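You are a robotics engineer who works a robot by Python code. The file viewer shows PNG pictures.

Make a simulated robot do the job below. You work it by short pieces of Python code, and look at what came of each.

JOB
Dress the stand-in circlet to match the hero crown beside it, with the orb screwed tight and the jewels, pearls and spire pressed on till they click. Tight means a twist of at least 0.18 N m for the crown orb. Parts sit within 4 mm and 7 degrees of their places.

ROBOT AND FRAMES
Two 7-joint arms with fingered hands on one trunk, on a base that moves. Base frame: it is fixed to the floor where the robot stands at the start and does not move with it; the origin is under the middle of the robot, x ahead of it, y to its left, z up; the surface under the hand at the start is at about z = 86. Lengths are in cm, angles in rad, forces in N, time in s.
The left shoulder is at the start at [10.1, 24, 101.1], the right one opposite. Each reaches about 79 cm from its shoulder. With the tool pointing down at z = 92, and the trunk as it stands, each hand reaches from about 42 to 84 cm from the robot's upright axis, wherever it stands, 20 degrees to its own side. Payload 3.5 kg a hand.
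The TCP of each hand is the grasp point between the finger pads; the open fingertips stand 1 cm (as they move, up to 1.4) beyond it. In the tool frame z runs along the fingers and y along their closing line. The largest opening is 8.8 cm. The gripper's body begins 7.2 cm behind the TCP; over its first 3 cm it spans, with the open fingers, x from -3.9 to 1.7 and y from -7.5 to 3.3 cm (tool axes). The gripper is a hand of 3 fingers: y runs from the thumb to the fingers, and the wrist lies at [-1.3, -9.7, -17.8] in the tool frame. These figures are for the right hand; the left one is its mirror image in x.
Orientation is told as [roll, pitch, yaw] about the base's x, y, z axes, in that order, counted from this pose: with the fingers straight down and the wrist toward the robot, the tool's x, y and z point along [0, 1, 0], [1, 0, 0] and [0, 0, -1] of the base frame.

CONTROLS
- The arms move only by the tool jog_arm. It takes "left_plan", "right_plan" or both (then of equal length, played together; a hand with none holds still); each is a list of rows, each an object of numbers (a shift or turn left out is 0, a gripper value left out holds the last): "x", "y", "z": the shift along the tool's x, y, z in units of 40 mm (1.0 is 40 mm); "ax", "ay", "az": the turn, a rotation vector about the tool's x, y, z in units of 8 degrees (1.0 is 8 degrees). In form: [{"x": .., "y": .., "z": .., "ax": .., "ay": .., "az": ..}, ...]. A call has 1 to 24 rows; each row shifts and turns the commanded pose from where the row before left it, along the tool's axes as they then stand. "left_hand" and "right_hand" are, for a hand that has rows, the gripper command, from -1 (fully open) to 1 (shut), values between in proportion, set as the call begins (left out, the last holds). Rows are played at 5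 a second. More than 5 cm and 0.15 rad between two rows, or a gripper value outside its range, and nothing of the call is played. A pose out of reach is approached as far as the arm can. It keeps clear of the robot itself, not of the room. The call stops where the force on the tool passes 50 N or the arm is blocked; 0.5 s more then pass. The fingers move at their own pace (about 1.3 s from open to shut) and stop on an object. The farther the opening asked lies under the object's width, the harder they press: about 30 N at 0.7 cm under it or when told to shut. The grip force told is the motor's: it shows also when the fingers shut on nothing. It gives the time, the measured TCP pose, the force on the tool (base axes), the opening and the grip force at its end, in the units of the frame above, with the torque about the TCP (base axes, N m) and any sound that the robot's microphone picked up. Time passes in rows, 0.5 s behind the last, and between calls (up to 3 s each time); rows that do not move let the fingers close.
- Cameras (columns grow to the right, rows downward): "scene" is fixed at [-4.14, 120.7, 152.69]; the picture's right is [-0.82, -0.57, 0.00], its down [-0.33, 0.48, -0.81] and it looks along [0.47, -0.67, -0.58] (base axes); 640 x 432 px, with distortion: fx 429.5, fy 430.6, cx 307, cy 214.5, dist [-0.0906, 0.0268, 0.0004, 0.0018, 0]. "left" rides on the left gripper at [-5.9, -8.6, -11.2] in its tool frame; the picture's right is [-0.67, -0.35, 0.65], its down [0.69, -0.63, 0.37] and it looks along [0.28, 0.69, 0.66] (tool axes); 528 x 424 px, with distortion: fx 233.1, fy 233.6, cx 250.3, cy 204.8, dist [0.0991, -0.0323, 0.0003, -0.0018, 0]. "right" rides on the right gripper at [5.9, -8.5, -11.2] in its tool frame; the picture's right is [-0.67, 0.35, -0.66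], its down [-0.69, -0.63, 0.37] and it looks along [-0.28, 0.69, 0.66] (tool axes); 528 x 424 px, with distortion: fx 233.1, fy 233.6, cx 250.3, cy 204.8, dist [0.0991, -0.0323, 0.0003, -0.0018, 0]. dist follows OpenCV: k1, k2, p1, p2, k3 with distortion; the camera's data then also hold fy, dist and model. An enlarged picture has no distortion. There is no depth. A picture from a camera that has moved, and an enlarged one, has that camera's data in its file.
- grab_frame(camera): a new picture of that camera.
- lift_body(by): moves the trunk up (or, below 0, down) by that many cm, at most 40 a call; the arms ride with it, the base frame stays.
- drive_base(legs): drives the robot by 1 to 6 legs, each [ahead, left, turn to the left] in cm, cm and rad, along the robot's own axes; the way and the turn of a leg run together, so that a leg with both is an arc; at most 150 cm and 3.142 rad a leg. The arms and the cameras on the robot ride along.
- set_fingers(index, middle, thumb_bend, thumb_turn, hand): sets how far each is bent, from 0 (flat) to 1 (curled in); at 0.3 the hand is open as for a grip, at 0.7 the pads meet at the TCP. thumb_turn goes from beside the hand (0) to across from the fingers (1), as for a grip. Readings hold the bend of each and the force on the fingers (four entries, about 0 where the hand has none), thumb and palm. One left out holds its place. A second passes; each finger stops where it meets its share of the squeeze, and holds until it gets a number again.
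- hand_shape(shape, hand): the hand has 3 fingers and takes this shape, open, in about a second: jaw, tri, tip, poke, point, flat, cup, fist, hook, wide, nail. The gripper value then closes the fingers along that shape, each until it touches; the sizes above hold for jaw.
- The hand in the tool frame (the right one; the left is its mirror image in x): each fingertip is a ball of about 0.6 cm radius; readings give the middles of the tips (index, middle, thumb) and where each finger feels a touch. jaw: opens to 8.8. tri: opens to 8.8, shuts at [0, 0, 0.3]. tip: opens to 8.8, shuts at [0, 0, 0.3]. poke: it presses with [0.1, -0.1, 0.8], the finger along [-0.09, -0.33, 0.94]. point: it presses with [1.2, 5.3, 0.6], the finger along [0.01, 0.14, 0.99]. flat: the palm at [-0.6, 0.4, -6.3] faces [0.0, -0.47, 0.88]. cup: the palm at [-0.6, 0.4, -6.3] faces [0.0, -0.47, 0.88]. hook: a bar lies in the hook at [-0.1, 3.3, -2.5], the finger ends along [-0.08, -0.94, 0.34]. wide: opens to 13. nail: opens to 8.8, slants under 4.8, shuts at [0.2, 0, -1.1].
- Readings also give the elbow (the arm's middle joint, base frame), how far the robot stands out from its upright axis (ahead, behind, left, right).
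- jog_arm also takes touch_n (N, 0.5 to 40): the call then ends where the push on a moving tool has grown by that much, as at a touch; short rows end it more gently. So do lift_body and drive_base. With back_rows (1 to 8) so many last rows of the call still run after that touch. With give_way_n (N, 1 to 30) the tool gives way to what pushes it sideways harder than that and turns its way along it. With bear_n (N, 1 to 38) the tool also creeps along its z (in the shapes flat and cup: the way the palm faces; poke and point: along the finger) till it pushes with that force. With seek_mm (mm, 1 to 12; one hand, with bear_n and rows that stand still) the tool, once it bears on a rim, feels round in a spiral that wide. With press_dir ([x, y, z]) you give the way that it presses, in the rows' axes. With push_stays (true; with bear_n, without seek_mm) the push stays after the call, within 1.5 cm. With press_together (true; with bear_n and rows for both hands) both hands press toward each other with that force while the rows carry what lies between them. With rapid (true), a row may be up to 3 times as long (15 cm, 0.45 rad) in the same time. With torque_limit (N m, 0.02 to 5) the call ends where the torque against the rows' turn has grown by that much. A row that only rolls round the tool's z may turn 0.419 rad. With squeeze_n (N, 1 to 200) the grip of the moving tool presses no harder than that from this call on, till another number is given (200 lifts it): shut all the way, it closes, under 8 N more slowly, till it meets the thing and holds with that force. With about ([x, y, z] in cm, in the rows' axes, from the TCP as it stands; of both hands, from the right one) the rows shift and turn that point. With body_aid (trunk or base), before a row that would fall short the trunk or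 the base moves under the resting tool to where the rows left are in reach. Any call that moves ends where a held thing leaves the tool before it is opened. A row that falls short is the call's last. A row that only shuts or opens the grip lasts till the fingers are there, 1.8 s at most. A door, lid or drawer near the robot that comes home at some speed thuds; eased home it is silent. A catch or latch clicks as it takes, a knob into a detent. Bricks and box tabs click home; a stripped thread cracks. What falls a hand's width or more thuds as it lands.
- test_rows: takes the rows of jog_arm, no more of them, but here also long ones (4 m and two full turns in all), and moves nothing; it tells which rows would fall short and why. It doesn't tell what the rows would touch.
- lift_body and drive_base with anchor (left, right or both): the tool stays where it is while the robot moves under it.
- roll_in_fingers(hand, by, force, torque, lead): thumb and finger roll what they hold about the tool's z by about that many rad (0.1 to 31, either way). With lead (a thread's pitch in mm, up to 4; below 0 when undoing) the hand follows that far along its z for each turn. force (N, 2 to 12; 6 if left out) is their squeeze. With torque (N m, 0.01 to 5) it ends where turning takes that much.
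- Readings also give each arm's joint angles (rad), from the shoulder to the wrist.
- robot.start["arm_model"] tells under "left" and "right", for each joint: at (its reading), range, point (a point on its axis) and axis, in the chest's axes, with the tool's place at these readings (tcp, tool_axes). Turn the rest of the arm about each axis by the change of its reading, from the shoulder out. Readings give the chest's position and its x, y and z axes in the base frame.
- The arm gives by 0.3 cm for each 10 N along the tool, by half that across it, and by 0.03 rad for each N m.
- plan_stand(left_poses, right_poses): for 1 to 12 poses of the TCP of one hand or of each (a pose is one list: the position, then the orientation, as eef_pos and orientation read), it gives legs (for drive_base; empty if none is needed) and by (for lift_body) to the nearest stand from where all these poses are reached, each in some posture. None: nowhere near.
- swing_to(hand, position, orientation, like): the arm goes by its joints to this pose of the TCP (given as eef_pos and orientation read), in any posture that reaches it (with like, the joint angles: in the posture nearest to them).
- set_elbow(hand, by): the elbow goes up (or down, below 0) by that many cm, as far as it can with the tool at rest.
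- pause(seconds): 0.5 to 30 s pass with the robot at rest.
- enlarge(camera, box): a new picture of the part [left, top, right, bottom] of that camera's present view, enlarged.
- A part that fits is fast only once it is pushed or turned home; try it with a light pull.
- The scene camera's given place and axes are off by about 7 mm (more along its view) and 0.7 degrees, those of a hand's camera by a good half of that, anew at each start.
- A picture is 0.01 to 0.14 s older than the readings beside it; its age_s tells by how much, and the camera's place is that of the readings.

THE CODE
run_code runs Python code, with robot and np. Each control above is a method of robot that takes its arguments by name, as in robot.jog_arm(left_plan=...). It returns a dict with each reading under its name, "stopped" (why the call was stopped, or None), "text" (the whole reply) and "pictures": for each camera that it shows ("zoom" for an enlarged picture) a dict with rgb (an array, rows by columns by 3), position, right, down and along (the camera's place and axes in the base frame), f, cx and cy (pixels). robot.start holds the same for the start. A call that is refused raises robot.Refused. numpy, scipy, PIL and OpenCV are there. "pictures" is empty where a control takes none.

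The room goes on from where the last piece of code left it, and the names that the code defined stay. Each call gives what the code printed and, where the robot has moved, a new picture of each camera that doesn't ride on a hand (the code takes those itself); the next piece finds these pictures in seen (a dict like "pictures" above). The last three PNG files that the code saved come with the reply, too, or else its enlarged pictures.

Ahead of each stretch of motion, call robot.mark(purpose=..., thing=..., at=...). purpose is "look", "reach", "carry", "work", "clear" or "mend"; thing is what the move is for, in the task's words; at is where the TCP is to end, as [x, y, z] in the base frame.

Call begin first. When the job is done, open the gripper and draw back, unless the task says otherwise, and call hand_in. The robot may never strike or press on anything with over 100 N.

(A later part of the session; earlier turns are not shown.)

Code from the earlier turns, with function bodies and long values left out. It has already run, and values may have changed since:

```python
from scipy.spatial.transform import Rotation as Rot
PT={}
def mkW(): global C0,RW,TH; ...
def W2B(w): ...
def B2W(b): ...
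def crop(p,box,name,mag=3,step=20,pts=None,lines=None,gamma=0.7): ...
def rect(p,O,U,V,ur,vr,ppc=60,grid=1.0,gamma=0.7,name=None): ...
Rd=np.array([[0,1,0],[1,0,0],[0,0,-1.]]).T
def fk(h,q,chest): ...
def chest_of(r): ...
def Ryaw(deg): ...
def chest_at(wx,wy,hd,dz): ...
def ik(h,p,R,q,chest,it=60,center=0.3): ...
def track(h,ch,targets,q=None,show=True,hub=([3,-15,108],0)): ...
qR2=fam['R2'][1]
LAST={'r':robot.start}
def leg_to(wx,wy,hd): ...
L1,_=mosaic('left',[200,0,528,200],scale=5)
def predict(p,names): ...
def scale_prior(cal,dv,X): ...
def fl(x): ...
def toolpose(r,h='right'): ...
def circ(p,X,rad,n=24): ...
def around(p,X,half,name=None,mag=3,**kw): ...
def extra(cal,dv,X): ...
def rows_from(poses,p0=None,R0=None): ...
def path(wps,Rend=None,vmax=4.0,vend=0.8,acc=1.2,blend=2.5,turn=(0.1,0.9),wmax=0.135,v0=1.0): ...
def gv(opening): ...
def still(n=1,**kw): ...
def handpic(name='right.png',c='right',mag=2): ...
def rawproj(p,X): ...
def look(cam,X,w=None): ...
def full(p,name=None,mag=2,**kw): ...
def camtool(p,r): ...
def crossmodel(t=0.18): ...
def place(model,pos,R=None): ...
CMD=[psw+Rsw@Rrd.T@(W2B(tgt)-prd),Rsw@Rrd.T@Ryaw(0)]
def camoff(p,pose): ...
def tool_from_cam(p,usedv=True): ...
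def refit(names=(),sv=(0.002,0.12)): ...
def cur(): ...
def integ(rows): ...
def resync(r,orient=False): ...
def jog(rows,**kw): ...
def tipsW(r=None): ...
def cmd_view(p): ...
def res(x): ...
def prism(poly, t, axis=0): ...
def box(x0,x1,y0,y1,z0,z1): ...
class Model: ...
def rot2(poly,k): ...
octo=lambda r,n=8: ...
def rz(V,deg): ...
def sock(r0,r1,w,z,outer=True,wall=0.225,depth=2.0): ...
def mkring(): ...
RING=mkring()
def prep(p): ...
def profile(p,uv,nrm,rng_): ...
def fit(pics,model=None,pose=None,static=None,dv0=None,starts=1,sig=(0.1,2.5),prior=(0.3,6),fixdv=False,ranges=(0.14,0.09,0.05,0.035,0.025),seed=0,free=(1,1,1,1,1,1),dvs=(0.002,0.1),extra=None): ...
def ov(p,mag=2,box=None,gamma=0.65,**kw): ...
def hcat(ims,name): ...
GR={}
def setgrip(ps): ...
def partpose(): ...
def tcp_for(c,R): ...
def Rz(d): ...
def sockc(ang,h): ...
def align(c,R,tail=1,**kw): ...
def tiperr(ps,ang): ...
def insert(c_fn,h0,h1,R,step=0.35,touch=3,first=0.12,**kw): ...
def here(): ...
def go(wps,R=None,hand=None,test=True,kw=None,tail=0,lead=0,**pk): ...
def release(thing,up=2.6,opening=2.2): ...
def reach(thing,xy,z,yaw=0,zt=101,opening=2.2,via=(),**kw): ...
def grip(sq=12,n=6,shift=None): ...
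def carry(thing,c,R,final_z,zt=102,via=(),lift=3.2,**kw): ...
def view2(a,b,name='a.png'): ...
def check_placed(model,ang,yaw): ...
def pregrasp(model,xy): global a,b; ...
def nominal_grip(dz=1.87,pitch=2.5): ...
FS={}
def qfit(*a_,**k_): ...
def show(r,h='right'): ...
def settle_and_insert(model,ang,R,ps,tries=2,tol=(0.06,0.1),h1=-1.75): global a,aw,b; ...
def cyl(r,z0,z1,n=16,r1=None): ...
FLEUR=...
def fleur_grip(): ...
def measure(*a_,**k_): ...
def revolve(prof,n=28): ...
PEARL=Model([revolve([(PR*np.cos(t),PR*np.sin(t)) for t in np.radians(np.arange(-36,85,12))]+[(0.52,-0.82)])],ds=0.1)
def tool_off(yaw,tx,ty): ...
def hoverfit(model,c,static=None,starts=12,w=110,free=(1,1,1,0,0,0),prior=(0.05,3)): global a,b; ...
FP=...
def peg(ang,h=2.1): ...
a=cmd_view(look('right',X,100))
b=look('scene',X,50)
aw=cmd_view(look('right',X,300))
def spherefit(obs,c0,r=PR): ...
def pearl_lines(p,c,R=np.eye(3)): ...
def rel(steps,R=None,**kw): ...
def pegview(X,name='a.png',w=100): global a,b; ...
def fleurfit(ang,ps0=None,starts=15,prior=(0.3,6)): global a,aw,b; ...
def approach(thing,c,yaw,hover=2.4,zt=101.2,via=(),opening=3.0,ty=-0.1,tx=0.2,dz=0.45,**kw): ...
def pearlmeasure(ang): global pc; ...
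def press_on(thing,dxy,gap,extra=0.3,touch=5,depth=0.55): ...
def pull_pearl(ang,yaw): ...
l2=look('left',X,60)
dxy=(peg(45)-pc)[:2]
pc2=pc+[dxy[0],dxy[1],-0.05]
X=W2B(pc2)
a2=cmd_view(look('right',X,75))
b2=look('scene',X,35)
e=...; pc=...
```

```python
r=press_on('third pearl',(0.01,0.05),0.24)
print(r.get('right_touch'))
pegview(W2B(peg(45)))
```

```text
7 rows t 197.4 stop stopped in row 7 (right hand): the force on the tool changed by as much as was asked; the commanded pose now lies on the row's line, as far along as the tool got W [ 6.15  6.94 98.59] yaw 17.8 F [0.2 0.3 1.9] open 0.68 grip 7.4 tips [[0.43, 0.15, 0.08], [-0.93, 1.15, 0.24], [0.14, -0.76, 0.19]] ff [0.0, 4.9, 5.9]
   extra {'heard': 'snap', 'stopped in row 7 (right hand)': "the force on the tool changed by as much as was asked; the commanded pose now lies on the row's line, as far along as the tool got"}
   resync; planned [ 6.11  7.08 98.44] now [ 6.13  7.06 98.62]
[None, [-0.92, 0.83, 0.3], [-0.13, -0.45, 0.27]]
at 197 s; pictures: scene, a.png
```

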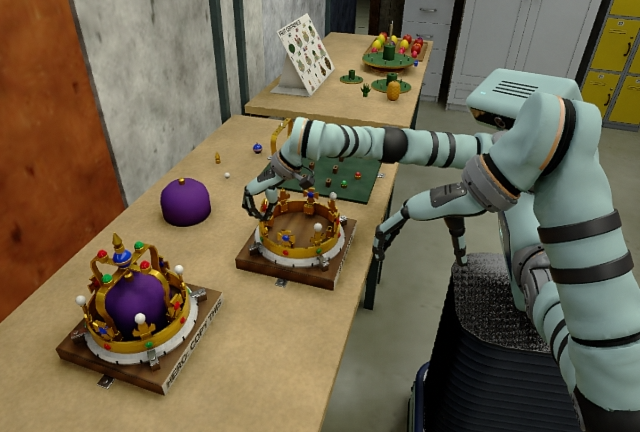

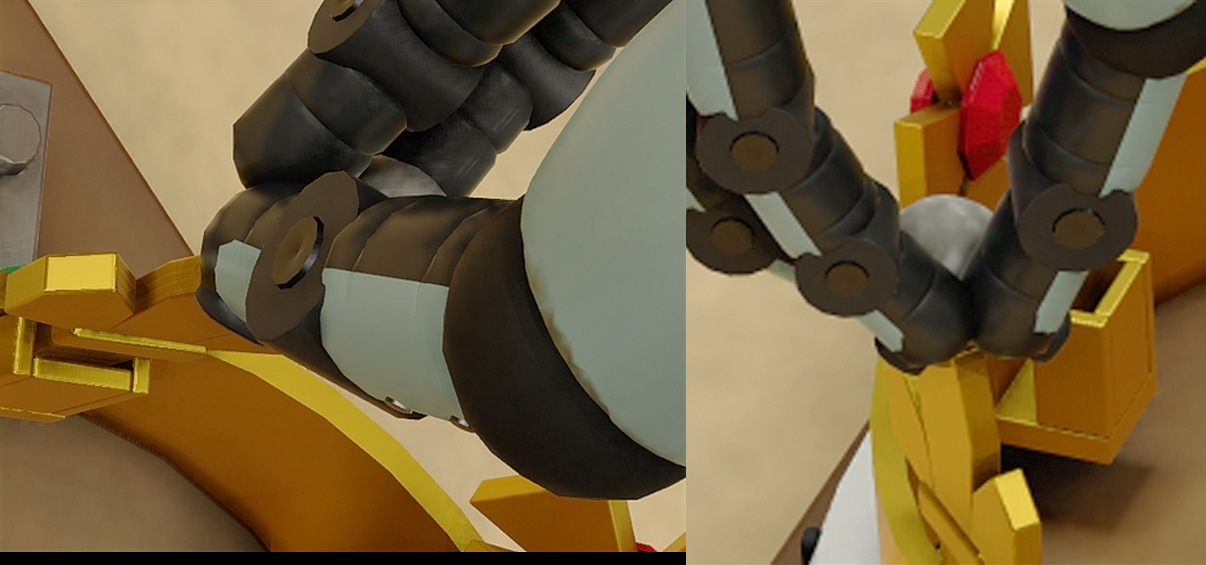

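```python
pull_pearl(45,45)
r=release('third pearl',up=4.5,opening=3.0)
c=check_placed(FLEUR,45,45); hcat([ov(c,1.0)],'b.png')
T2={'cap':([33.3,-4.5,96.5],15),'capUp':([33.3,-4.5,112],15),'capC':([0,0,112],15),'capD':([0,0,101],15),'pA':([31.3,-24.4,87.3],10),'pA2':([6.2,-6.2,99],18),'spire':([38.3,-32,87.5],0),'orb':([28.9,-42.5,88],0),'aw':([19,-40,98],0),'an':([14,-40,98],0),'aw2':([0,0,103],0),'ar+':([0,0,103],90),'top':([0,0,108],20),'jr1':([18.3,-27.6,88],0),'jg2':([15.3,-53.4,88],0)}
for st in [(-48,-10,22,0),(-48,-10,22,8),(-47,-12,20,8),(-47,-14,22,8),(-46,-12,15,8),(-47,-16,25,8)]:
    o=track('right',chest_at(*st),T2,q=qR2,show=False,hub=([15,-15,110],10))
    print(st,' '.join('%s %.2f(%d)'%(n,v[3],v[4]+1) for n,v in o.items()))
o=track('right',chest_at(-47,-12,20,8),T2,q=qR2,hub=([15,-15,110],10))
```

```text
score [0.48 0.69 0.52 0.69 0.53] n [223, 127, 239, 466, 235] top [0.582 0.582 0.582 0.582 0.573] dv [-0.0006  0.0004 -0.0021] [-0.05 -0.11 -0.03]
  pose [ 6.323  6.177 95.84 ] rot [ 2.31  0.64 46.51] sd [0.011 0.014 0.019] [0.49 0.49 0.29]
3 rows t 198.1 stop None W [ 5.98  7.07 98.96] yaw 16.1 F [-0.3 -0.  -1.1] open 0.65 grip 7.3 tips [[0.43, 0.15, 0.08], [-0.91, 1.14, 0.31], [0.14, -0.76, 0.19]] ff [0.0, 4.5, 5.2]
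   cmd [ 5.95  7.17 99.02]
score [0.47 0.69 0.54 0.69 0.53] n [234, 129, 253, 471, 241] top [0.583 0.581 0.576 0.573 0.572] dv [ 0.0004  0.0012 -0.0026] [-0.02 -0.09 -0.13]
  pose [ 6.212  6.211 96.057] rot [ 0.96 -0.46 45.07] sd [0.012 0.014 0.019] [0.45 0.48 0.29]
tip radial 0.017 lateral 0.067 above -1.611 rot [ 1.  -0.5  0.1]
rose by 0.22
2 rows t 198.9 stop None W [ 5.86  7.08 98.83] yaw 16.2 F [ 0.2  0.8 -0.4] open 0.65 grip 6.6 tips [[0.43, 0.15, 0.08], [-0.91, 1.14, 0.31], [0.14, -0.76, 0.19]] ff [0.0, 4.4, 5.2]
   cmd [ 5.95  7.17 98.86]
5 rows t 201.4 stop None W [  5.57   7.13 103.56] yaw 16.2 F [-0.2  0.1  0.1] open 3.12 grip 0.0 tips [[0.4, 2.04, 0.34], [-0.93, 2.1, 0.31], [0.01, -2.17, 0.19]] ff [0.0, 0.0, 0.0]
   cmd [  5.95   7.17 103.36]
score [0.55] n [253] top [0.555 0.555 0.555 0.555 0.555] dv [0. 0. 0.] [0. 0. 0.]
  pose [ 6.209  6.244 95.888] rot [ 1.   -0.91 47.7 ] sd [0.028 0.058 0.049] [0.62 0.47 0.46]
(-48, -10, 22, 0) cap 0.55(4) capUp -0.19(4) capC 0.47(5) capD 0.37(4) pA 1.07(4) pA2 0.36(4) spire 0.51(4) orb 1.04(4) aw 0.51(2) an 0.37(2) aw2 0.47(4) ar+ 0.54(5) top 0.52(4) jr1 0.54(4) jg2 0.32(2)
(-48, -10, 22, 8) cap 0.66(4) capUp 0.28(4) capC 0.43(4) capD 0.26(4) pA 1.06(4) pA2 0.26(4) spire 0.49(4) orb 1.04(4) aw 0.51(2) an 0.37(2) aw2 0.34(4) ar+ 0.46(4) top 0.34(4) jr1 0.54(4) jg2 0.43(2)
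(-47, -12, 20, 8) cap 0.60(4) capUp 0.14(4) capC 0.50(4) capD 0.34(4) pA 1.08(4) pA2 0.31(4) spire 0.56(4) orb 1.12(4) aw 0.58(2) an 0.40(4) aw2 0.38(7) ar+ 0.50(4) top 0.41(4) jr1 0.51(4) jg2 0.44(2)
(-47, -14, 22, 8) cap 0.61(4) capUp 0.15(4) capC 0.53(4) capD 0.37(4) pA 1.12(4) pA2 0.32(4) spire 0.63(4) orb 1.08(2) aw 0.55(2) an 0.36(4) aw2 0.36(7) ar+ 0.51(4) top 0.44(4) jr1 0.49(4) jg2 0.40(2)
(-46, -12, 15, 8) cap 0.46(4) capUp -0.11(4) capC 0.57(4) capD 0.41(4) pA 1.04(4) pA2 0.37(4) spire 0.50(4) orb 1.12(4) aw 0.65(4) an 0.41(4) aw2 0.40(7) ar+ 0.56(4) top 0.48(4) jr1 0.54(4) jg2 0.54(2)
(-47, -16, 25, 8) cap 0.65(4) capUp 0.25(4) capC 0.54(4) capD 0.38(4) pA 1.10(4) pA2 0.32(4) spire 0.71(4) orb 0.99(2) aw 0.49(2) an 0.32(4) aw2 0.34(7) ar+ 0.51(4) top 0.45(4) jr1 0.46(4) jg2 0.35(2)
cap e 0.00 [ 1.7   0.71 -0.93  0.85  1.39 -1.43  1.  ] m 0.60 elbowW [  3. -27. 110.]
capUp e 0.00 [ 2.05  0.56 -0.73  0.39  1.38 -1.64  0.79] m 0.14 elbowW [  1. -21. 119.]
capC e 0.01 [ 2.35  0.98 -1.32  2.01  2.18 -2.    2.28] m 0.50 elbowW [ -2. -31. 128.]
capD e 0.01 [ 2.17  0.94 -1.45  2.18  1.87 -1.85  2.41] m 0.34 elbowW [  1. -30. 123.]
pA e 0.00 [ 1.2   1.16 -0.76  1.33  1.35 -1.26  0.99] m 1.08 elbowW [ -1. -44. 104.]
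pA2 e 0.00 [ 1.84  1.17 -1.24  2.2   1.71 -1.81  2.08] m 0.31 elbowW [  1. -39. 117.]
spire e 0.00 [ 1.32  1.04 -0.7   0.81  1.34 -1.19  0.73] m 0.56 elbowW [  1. -40. 105.]
orb e 0.00 [ 0.78  1.43 -0.41  1.37  1.47 -1.17  0.84] m 1.12 elbowW [ -8. -53. 106.]
aw e 0.00 [ 1.22  1.99 -1.    1.9   1.7  -1.05  1.12] m 0.58 elbowW [-15. -56. 120.]
an e 0.01 [ 1.51  2.13 -1.3   2.11  1.65 -1.04  1.2 ] m 0.40 elbowW [-19. -57. 121.]
aw2 e 0.01 [ 2.42  0.87 -1.66  2.09  2.06 -1.83  2.63] m 0.38 elbowW [ -2. -28. 129.]
ar+ e 0.00 [ 1.61  1.02 -0.8   2.01  2.06 -1.51  0.58] m 0.50 elbowW [  2. -37. 111.]
top e 0.01 [ 2.23  0.99 -1.3   2.1   2.04 -1.92  2.23] m 0.41 elbowW [ -0. -32. 125.]
jr1 e 0.00 [ 0.9   1.49 -0.65  2.    1.32 -1.45  1.63] m 0.51 elbowW [ -7. -53. 108.]
jg2 e 0.01 [ 1.06  2.12 -1.41  1.78  1.74 -0.37  0.57] m 0.44 elbowW [-18. -56. 122.]
at 201 s; pictures: scene, b.png
```

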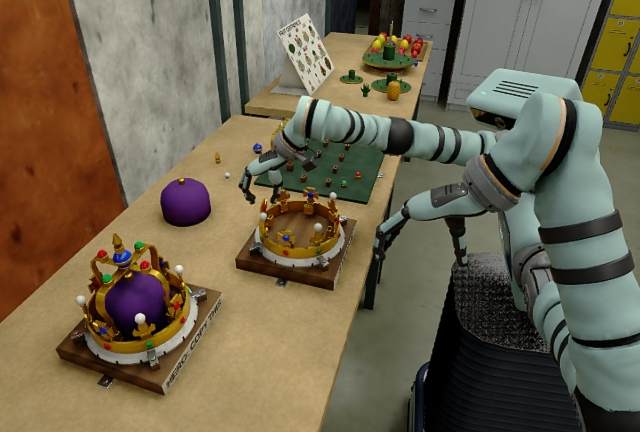

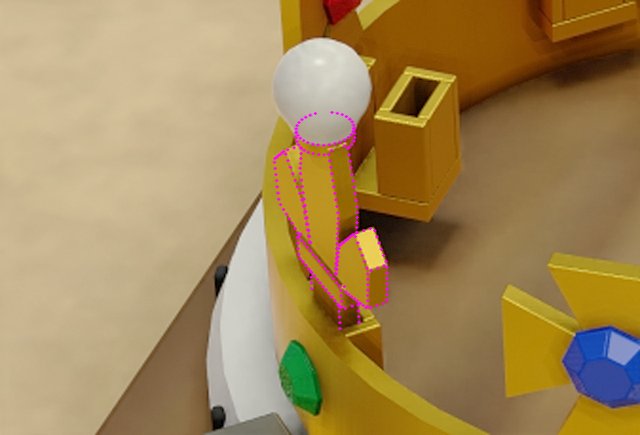

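```python
pA=B2W(PT['pA']); print(pA)
robot.mark(purpose='reach',thing='last pearl, at the back of the bench',at=fl(W2B(pA+[0,0,0.4])))
r=show(robot.lift_body(by=8,anchor='right'))
print(r['chest position'],r['chest axes'],r['trunk travel left (down, up)'],r['robot x, y, heading'],r['left_eef_pos'],r['right_joint angles'])
x,y,h=r['robot x, y, heading']; Rb=Rot.from_euler('z',h).as_matrix(); cp,cR=chest_of(r)
CH1=(Rb.T@(cp-[x,y,0]),Rb.T@cR); print(CH1[0],np.degrees(np.arcsin(-CH1[1][2,0])))
def chest_at1(wx,wy,hd):
    Rz_=Rot.from_euler('z',TH+np.radians(hd)).as_matrix(); return W2B([wx,wy,0])+Rz_@CH1[0],Rz_@CH1[1]
T2['capUp']=([28,-4.5,104],15)
for st in [(-48,-10,22),(-47,-12,22),(-46,-12,22),(-47,-14,26),(-46,-14,30)]:
    o=track('right',chest_at1(*st),T2,q=qR2,show=False,hub=([15,-15,110],10))
    print(st,' '.join('%s %.2f(%d)'%(n,v[3],v[4]+1) for n,v in o.items()))
```

```text
[ 31.31153693 -24.46475226  86.87348758]
t 203.3 stop None W [  5.69   7.21 103.23] yaw 16.2 F [-0.   0.9 -0.2] open 3.18 grip 0.1 tips [[0.4, 2.04, 0.34], [-0.93, 2.1, 0.31], [0.01, -2.17, 0.19]] ff [0.1, 0.0, 0.0]
[-8.89, 31.41, 111.05] [[0.9048, 0.3824, -0.1876], [-0.3896, 0.921, -0.002], [0.172, 0.0749, 0.9822]] [-19.0, 26.4] [-11.48, 30.3, 0.402] [7.14, 79.67, 125.88] [1.859, 0.143, -0.93, 0.717, 1.346, -1.585, 1.203]
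[  2.81782427   0.00814857 111.05      ] 10.8124693589001
(-48, -10, 22) cap -0.03(4) capUp 0.69(4) capC 0.54(4) capD 0.39(4) pA 0.80(4) pA2 0.41(4) spire -0.19(4) orb 0.84(4) aw 0.79(2) an 0.54(2) aw2 0.47(4) ar+ 0.61(4) top 0.46(4) jr1 0.69(4) jg2 0.59(2)
(-47, -12, 22) cap 0.10(4) capUp 0.71(4) capC 0.58(4) capD 0.43(4) pA 0.87(4) pA2 0.42(4) spire -0.11(4) orb 0.95(4) aw 0.75(4) an 0.51(4) aw2 0.46(7) ar+ 0.61(4) top 0.49(4) jr1 0.65(4) jg2 0.56(2)
(-46, -12, 22) cap 0.33(4) capUp 0.78(4) capC 0.55(4) capD 0.40(4) pA 0.94(4) pA2 0.39(4) spire 0.27(4) orb 1.02(4) aw 0.69(2) an 0.46(4) aw2 0.44(7) ar+ 0.58(4) top 0.47(4) jr1 0.60(4) jg2 0.53(2)
(-47, -14, 26) cap 0.31(4) capUp 0.77(4) capC 0.57(4) capD 0.42(4) pA 0.96(4) pA2 0.40(4) spire 0.33(4) orb 1.04(4) aw 0.60(2) an 0.44(4) aw2 0.43(7) ar+ 0.59(4) top 0.49(4) jr1 0.60(4) jg2 0.47(2)
(-46, -14, 30) cap 0.63(4) capUp 0.96(4) capC 0.48(4) capD 0.33(4) pA 1.10(4) pA2 0.30(4) spire 0.60(4) orb 0.93(2) aw 0.45(2) an 0.32(2) aw2 0.36(7) ar+ 0.48(4) top 0.39(4) jr1 0.51(4) jg2 0.37(2)
at 203 s; pictures: scene
```

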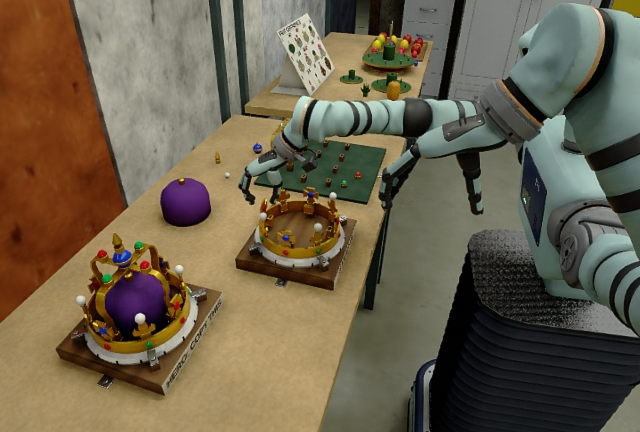

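```python
p=robot.enlarge(camera='scene',box=[380,200,640,432])['pictures']['zoom']; p['cam']='scene'
O=np.array([x,y,0])
hcat([rect(p,O+[0,0,z],-Rb[:,1],Rb[:,0],(-25,25),(-25,35),ppc=10,grid=5) for z in (80,84,88)],'a.png')
```

```text
at 203 s; pictures: a.png
```

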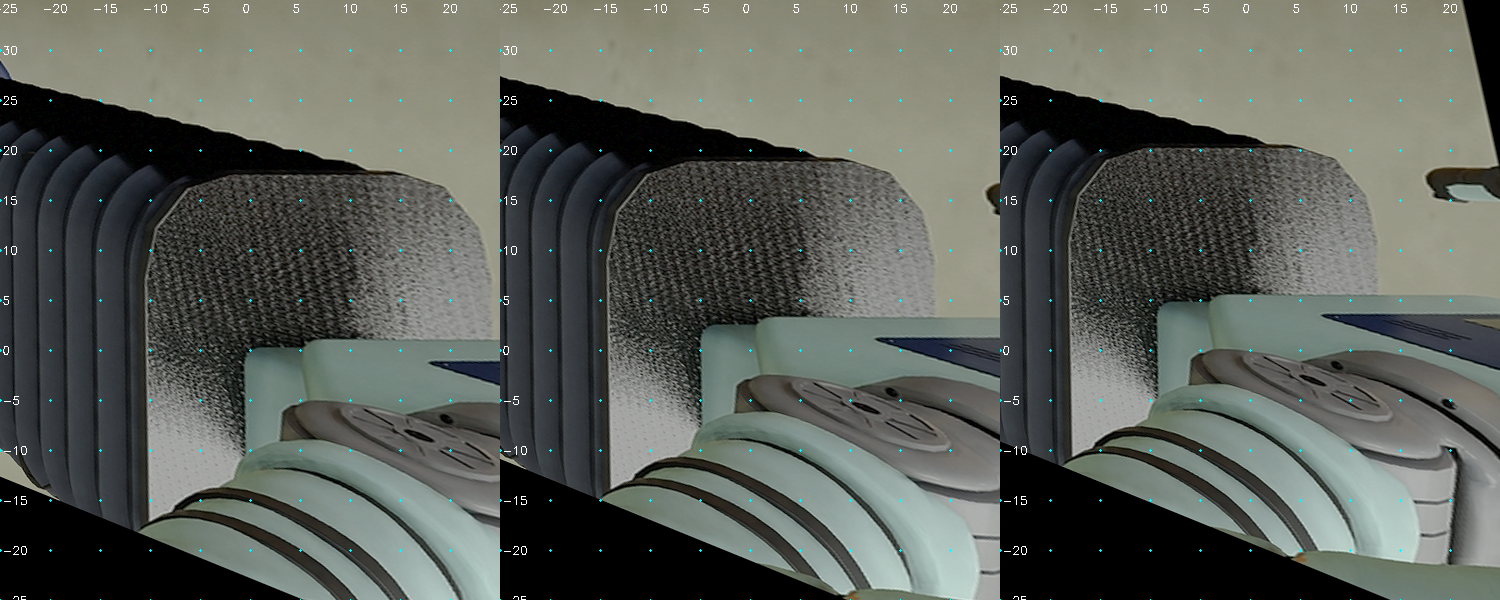

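```python
o=track('right',chest_at1(-44,-12,22),T2,q=qR2,show=False,hub=([15,-15,110],10)); print(' '.join('%s %.2f(%d)'%(n,v[3],v[4]+1) for n,v in o.items()))
lg=leg_to(-44,-12,22); print(lg)
r=show(robot.drive_base(legs=[lg],anchor='right'))
x,y,h=r['robot x, y, heading']; print(B2W([x,y,0]),np.degrees(h-TH),r['right_joint angles'],B2W(r['right_elbow']))
def pnp(X=None,static=None,starts=15):
    """true tool pose from the ring in the hand camera"""
    global aw
    p=look('right',W2B([0,0,94]) if X is None else X,330)
    _,dv=qfit([p],static=static or RING,starts=starts,ranges=(0.3,0.2,0.12,0.07,0.04),dvs=(0.002,0.15)); print(FS['t'].strip()); aw=p
    return tool_from_cam(p)
tp,tR=pnp(W2B([3,3,94]))
print('fit',B2W(tp),'cmd',here(),'rot diff',np.degrees(Rot.from_matrix(tR@CMD[1].T).as_rotvec()))
hcat([ov(aw,1.5)],'a.png')
```

```text
cap 0.57(4) capUp 0.92(4) capC 0.50(4) capD 0.36(4) pA 1.07(4) pA2 0.32(4) spire 0.56(4) orb 1.11(2) aw 0.59(4) an 0.38(4) aw2 0.39(7) ar+ 0.51(4) top 0.42(4) jr1 0.52(4) jg2 0.48(2)
[14.290472735814047, -6.801771047518898, 0.28674149668760085]
t 207.2 stop None W [  5.73   6.71 103.5 ] yaw 15.7 F [-0.4  0.3 -0.1] open 3.18 grip 0.0 tips [[0.4, 2.04, 0.34], [-0.93, 2.1, 0.31], [0.01, -2.17, 0.19]] ff [0.0, 0.0, 0.0]
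[-44.20967573 -12.09383507   0.        ] 21.212670235607472 [1.742, 0.621, -1.059, 1.761, 1.785, -2.236, 2.258] [  2.02389793 -24.61426503 115.23      ]
score [0.7] n [633] top [0.697 0.697 0.697 0.696 0.696] dv [-0.0006  0.0001 -0.0009] [-0.13 -0.13 -0.  ]
fit [  5.65546344   6.60080584 103.53148104] cmd [  5.952389     7.16895687 103.36249795] rot diff [ 0.16244564 -0.20765087 -0.70396756]
at 207 s; pictures: scene, a.png
```

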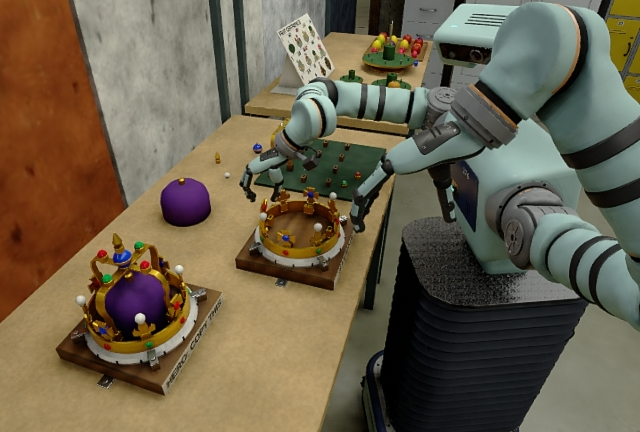

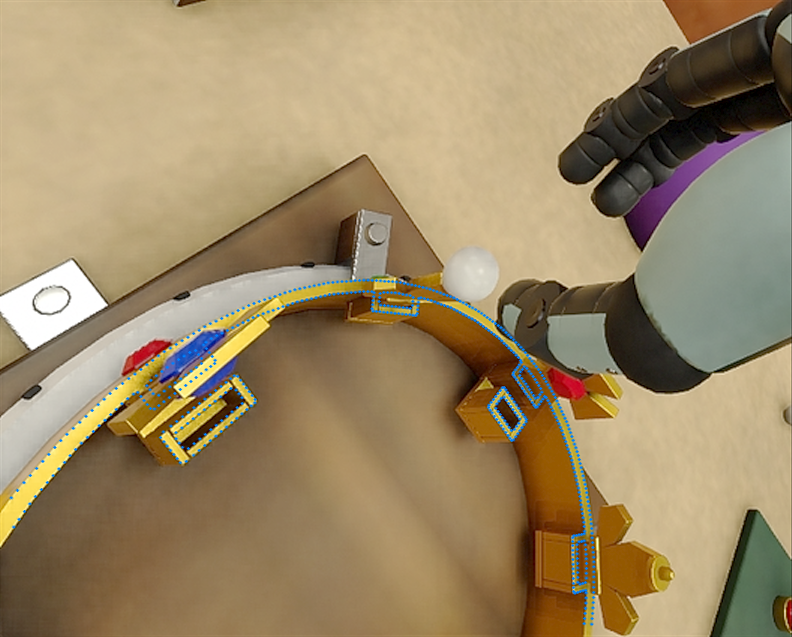

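```python
CMD[0]=tp.copy(); CMD[1]=Rot.from_matrix(np.array([tR,toolpose(LAST['r'])[1]])).mean().as_matrix()
archpts=np.array([[x,-40+u,z] for x in (14,19) for u,z in [(-8,95),(-7.5,97.5),(-4.5,99.1),(0,99.3),(4.5,99.1),(7.5,97.5),(8,95)]])
def segd(P,A_,B_):
    t=np.clip((P-A_)@(B_-A_)/((B_-A_)@(B_-A_)),0,1); return np.linalg.norm(P-A_-t[:,None]*(B_-A_),axis=1).min()
def armclear(q,pts,ch=None):
    x_,R_,P,A_=fk('right',q,ch or chest_of(LAST['r'])); P=B2W(P)
    return np.round([segd(pts,P[1],P[3]),segd(pts,P[3],P[5]),segd(pts,P[5],P[6])],1),np.round(P[3])
for yw in (-15,0,15):
    q=np.array(LAST['r']['right_joint angles'])
    for w in ([15,-5,103],[25,-18,100],[31.3,-24.4,94],[31.3,-24.4,87.3]): q,e,P=ik('right',W2B(w),Ryaw(yw),q,chest_of(LAST['r']))
    print(yw,np.round(q,2),armclear(q,archpts))
r=approach('last pearl',pA,0,zt=103,via=[[24,-16,101]],ty=-0.0,tx=0.15)
print(r['right_joint angles'],armclear(r['right_joint angles'],archpts))
d=hoverfit(PEARL,pA); print('want',tool_off(0,0.15,0))
hcat([ov(a,1.0),ov(b,1.0,lines=[circ(b,t,0.6) for t in tipsW()])],'b.png')
```

```text
-15 [ 1.2   1.06 -0.95  1.28  1.25 -1.49  1.62] (array([15.8,  7.9, 10.8]), array([ -0., -42., 106.]))
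0 [ 1.14  1.1  -0.87  1.3   1.26 -1.32  1.26] (array([16.3,  7. ,  9.5]), array([ -1., -44., 106.]))
15 [ 1.06  1.09 -0.72  1.27  1.35 -1.22  0.84] (array([16.4,  5.9,  8.7]), array([ -1., -44., 105.]))
17 rows t 211.4 stop None W [ 31.57 -24.22  89.21] yaw 0.1 F [0.4 0.3 1. ] open 3.18 grip 0.1 tips [[0.4, 2.04, 0.34], [-0.93, 2.1, 0.31], [0.01, -2.17, 0.19]] ff [0.1, 0.0, 0.0]
   cmd [ 31.31 -24.31  89.27]
[1.112, 1.087, -0.744, 1.342, 1.272, -1.431, 1.258] (array([15.9,  7.8, 10.5]), array([ -1., -44., 105.]))
score [0.53] n [72] top [0.532 0.532 0.531] dv [0. 0. 0.] [0. 0. 0.]
  pose [ 31.301 -24.468  86.87 ] rot [0. 0. 0.] sd [0.022 0.032 0.023] [0. 0. 0.]
score [0.52] n [70] top [0.527 0.527 0.527 0.527 0.527] dv [0. 0. 0.] [0. 0. 0.]
  pose [ 31.308 -24.492  86.902] rot [0. 0. 0.] sd [0.066 0.046 0.106] [0. 0. 0.]
tool - part [0.07 0.24 2.33]
want [0.   0.15]
at 211 s; pictures: scene, b.png
```

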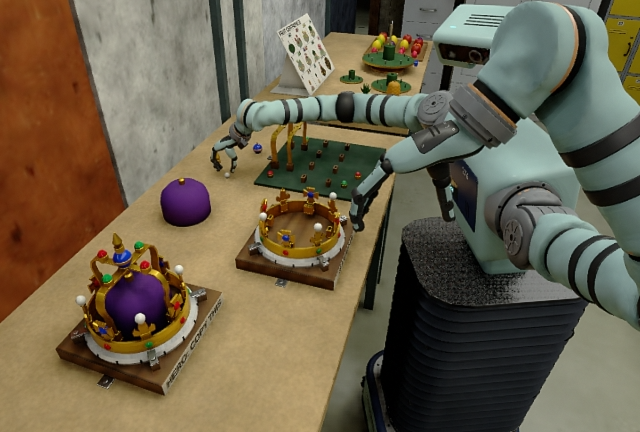

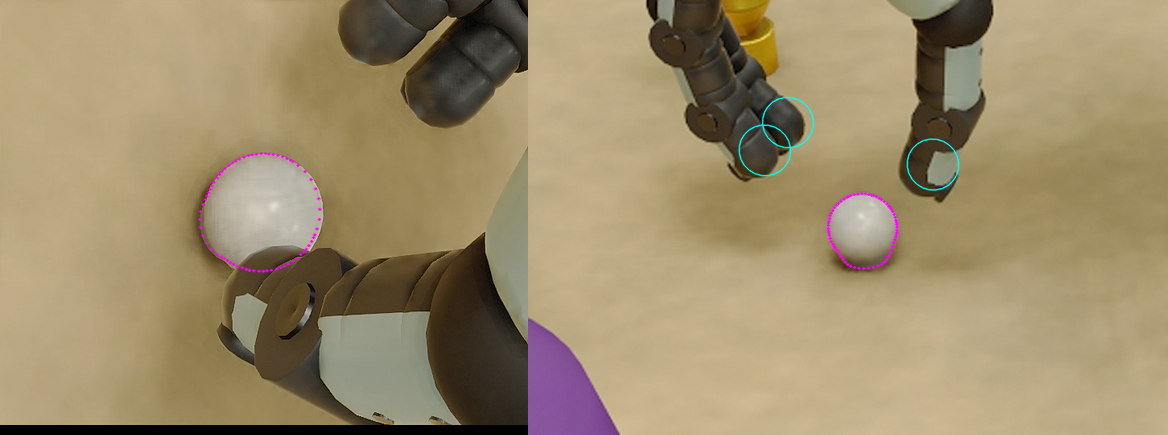

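```python
h=here()
r=go([[h[0]-0.1,h[1]-0.13,87.35]],vmax=0.7,v0=0.5,vend=0.3,kw=dict(touch_n=4))
d=hoverfit(PEARL,pA); im1=[ov(a,0.9),ov(b,0.9,lines=[circ(b,t,0.6) for t in tipsW()])]; hcat(im1,'b.png')
want=np.array([0,0.1,0.35]); assert np.abs(d-want).max()<0.25
sh=(want-d)*[1,1,0]*0.7
r=grip(sq=5.5,n=8,shift=sh if np.abs(sh).max()>0.05 else None)
assert r['right_opening']>0.4
GR['p']=np.array([-0.15,0.0,0.38]); GR['R']=Rd.T.copy()
r=carry('last pearl',peg(315)+[0,0,0.82+0.4],Rz(18),98.7,zt=101,lift=4,via=[[16,-15,102]])
pearlmeasure(315)
```

```text
3 rows t 212.7 stop None W [ 31.4  -24.22  87.3 ] yaw 0.1 F [ 0.6 -0.3  0.7] open 3.18 grip 0.1 tips [[0.4, 2.04, 0.34], [-0.93, 2.1, 0.31], [0.01, -2.17, 0.19]] ff [0.0, 0.0, 0.0]
   cmd [ 31.21 -24.44  87.35]
score [0.52] n [72] top [0.52  0.519 0.519] dv [0. 0. 0.] [0. 0. 0.]
  pose [ 31.298 -24.47   86.871] rot [0. 0. 0.] sd [0.023 0.032 0.023] [0. 0. 0.]
score [0.64] n [74] top [0.707 0.707 0.707 0.706 0.706] dv [0. 0. 0.] [0. 0. 0.]
  pose [ 31.146 -24.531  86.985] rot [0. 0. 0.] sd [0.062 0.056 0.093] [0. 0. 0.]
tool - part [0.17 0.14 0.38]
8 rows t 214.7 stop None W [ 31.14 -24.36  87.35] yaw 0.1 F [ 0.  -0.1  0.2] open 1.06 grip 5.5 tips [[0.52, 1.12, 0.32], [-1.03, 1.04, 0.3], [-0.05, -1.13, 0.23]] ff [3.3, 2.2, 5.1]
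   cmd [ 31.09 -24.47  87.35]
17 rows t 218.9 stop None W [ 6.53 -6.03 99.75] yaw 17.8 F [ 0.3 -0.8  0.2] open 0.95 grip 5.9 tips [[0.57, 0.99, 0.43], [-1.03, 1.04, 0.3], [0.04, -1.22, 0.18]] ff [3.4, 2.3, 5.1]
   cmd [ 6.22 -6.1  99.63]
score [0.56 0.62 0.55 0.69 0.62] n [292, 89, 296, 438, 288] top [0.612 0.612 0.612 0.612 0.612] dv [-0.0002  0.0006  0.0004] [ 0.08 -0.01 -0.14]
  pose [ 6.256 -6.21  95.933] rot [  0.14   0.72 -44.91] sd [0.008 0.014 0.014] [0.32 0.3  0.38]
score [0.37 0.66] n [53, 43] top [0.577 0.574 0.571 0.57  0.555] dv [-0.0002  0.0006  0.0004] [ 0.08 -0.01 -0.14]
  pose [ 6.562 -6.204 99.036] rot [0. 0. 0.] sd [0.025 0.024 0.026] [0. 0. 0.]
pearl - peg [0.29 0.03 1.  ]
at 219 s; pictures: scene, b.png, a.png
```

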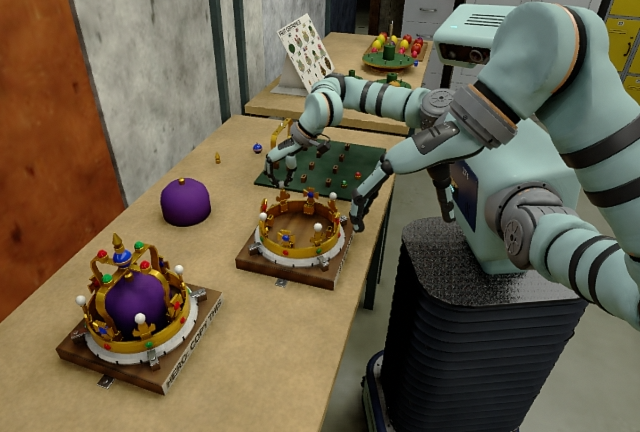

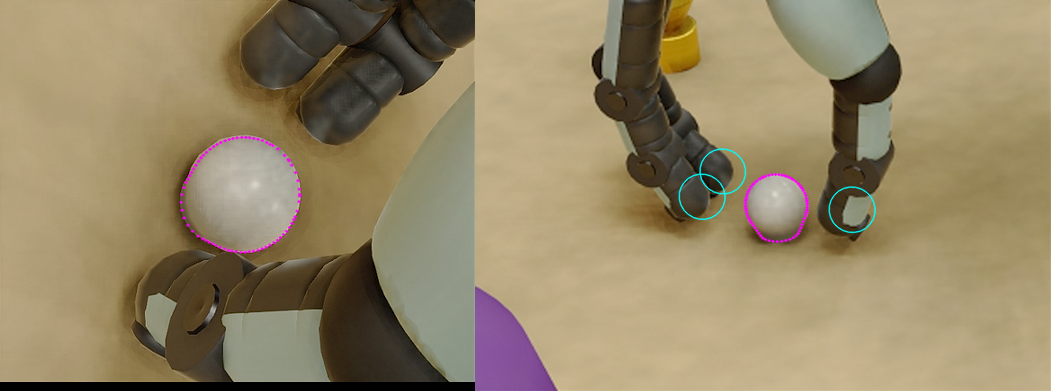

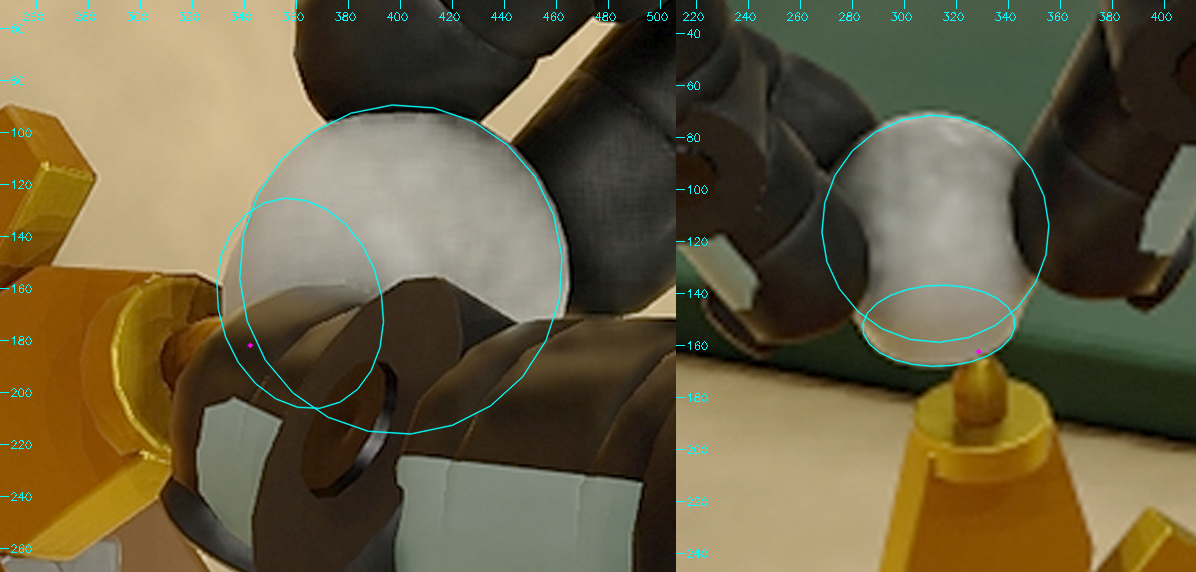

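```python
import inspect
robot.mark(purpose='work',thing='last pearl',at=fl(W2B(here()+[-0.27,-0.02,-0.73])))
r=rel([[-0.2,-0.015,0.0],[-0.07,-0.005,-0.06],[0,0,-0.12],[0,0,-0.2],[0,0,-0.2],[0,0,-0.2],[0,0,-0.2]],touch_n=5)
print(r['text'][-400:])
pegview(W2B(peg(315)))
```

```text
7 rows t 220.8 stop None W [ 6.01 -6.05 98.74] yaw 17.8 F [ 0.2 -0.9  3. ] open 1.2 grip 5.8 tips [[0.44, 0.89, 0.27], [-0.89, 0.96, 0.25], [0.04, -1.22, 0.18]] ff [4.3, 2.6, 5.3]
   extra {'heard': 'snap'}
   cmd [ 5.95 -6.12 98.65]
0.963, 2.18, 1.719, -2.073, 2.142]
right_elbow: [55.74, 20.68, 111.82]
right joints allow a turn about the tool's z of: [1.571, -2.269]
trunk travel left (down, up): [-19.0, 26.4]
robot x, y, heading: [4.03, 31.74, 0.675]
stands out: [53.4, 26.5, 58.2, 47.6]
chest position: [6.35, 33.49, 111.03]
chest axes: [[0.766, 0.6149, -0.1873], [-0.6261, 0.7797, -0.0009], [0.1455, 0.118, 0.9823]]
heard: snap
at 221 s; pictures: scene, a.png
```

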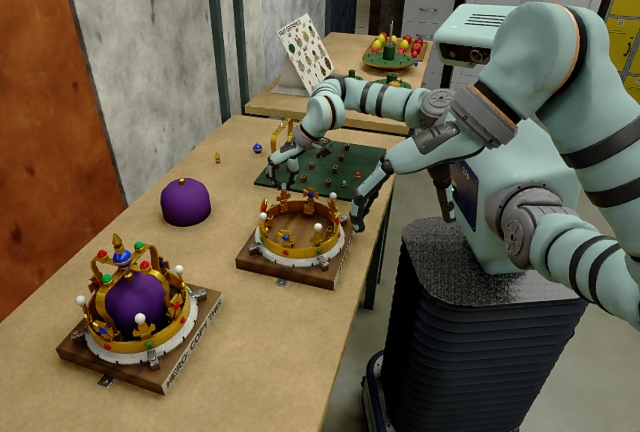

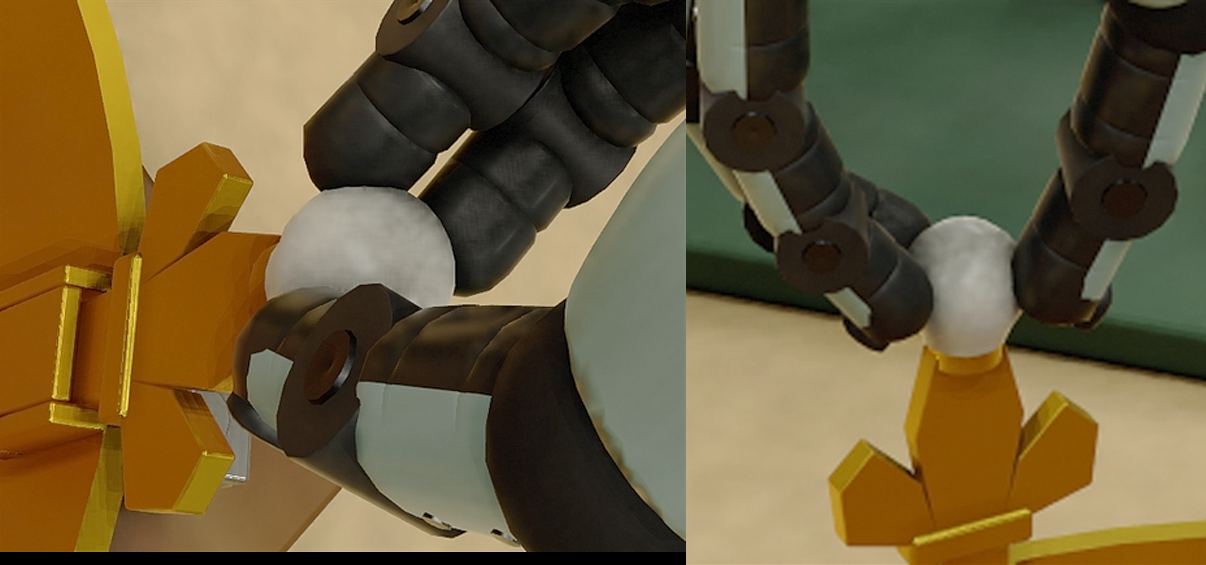

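```python
robot.mark(purpose='work',thing='last pearl (light pull check)',at=fl(W2B(here()+[0,0,0.35])))
pull_pearl(315,-45)
pegview(W2B(peg(315)))
```

```text
score [0.51 0.62 0.54 0.7  0.61] n [291, 93, 294, 442, 290] top [0.597 0.597 0.597 0.597 0.597] dv [-0.0006  0.0005  0.0004] [-0.01 -0.1   0.02]
  pose [ 6.142 -6.291 95.94 ] rot [  1.44   0.07 -44.61] sd [0.008 0.014 0.015] [0.33 0.33 0.39]
2 rows t 221.2 stop None W [ 6.18 -6.   99.05] yaw 17.8 F [ 0.6 -0.2 -0.8] open 1.2 grip 6.0 tips [[0.44, 0.89, 0.27], [-0.89, 0.96, 0.25], [-0.03, -1.25, 0.23]] ff [3.8, 2.2, 5.0]
   cmd [ 6.08 -6.   98.98]
score [0.51 0.64 0.53 0.7  0.61] n [292, 97, 298, 445, 292] top [0.593 0.593 0.592 0.592 0.58 ] dv [-0.0001  0.0004  0.001 ] [ 0.04 -0.06 -0.08]
  pose [ 6.192 -6.218 96.055] rot [ -0.2    0.3  -43.15] sd [0.008 0.014 0.015] [0.33 0.33 0.39]
tip radial -0.046 lateral -0.033 above -1.614 rot [-0.2  0.3  1.9]
rose by 0.12
Traceback (most recent call last):
  File "code97", line 2, in <module>
    pull_pearl(315,-45)
    ~~~~~~~~~~^^^^^^^^^
  File "code83", line 6, in pull_pearl
    assert fp[0][2]-z0>0.15
           ^^^^^^^^^^^^^^^^
AssertionError
at 221 s; pictures: scene, 902_zoom.png, 904_zoom.png, 906_zoom.png
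```

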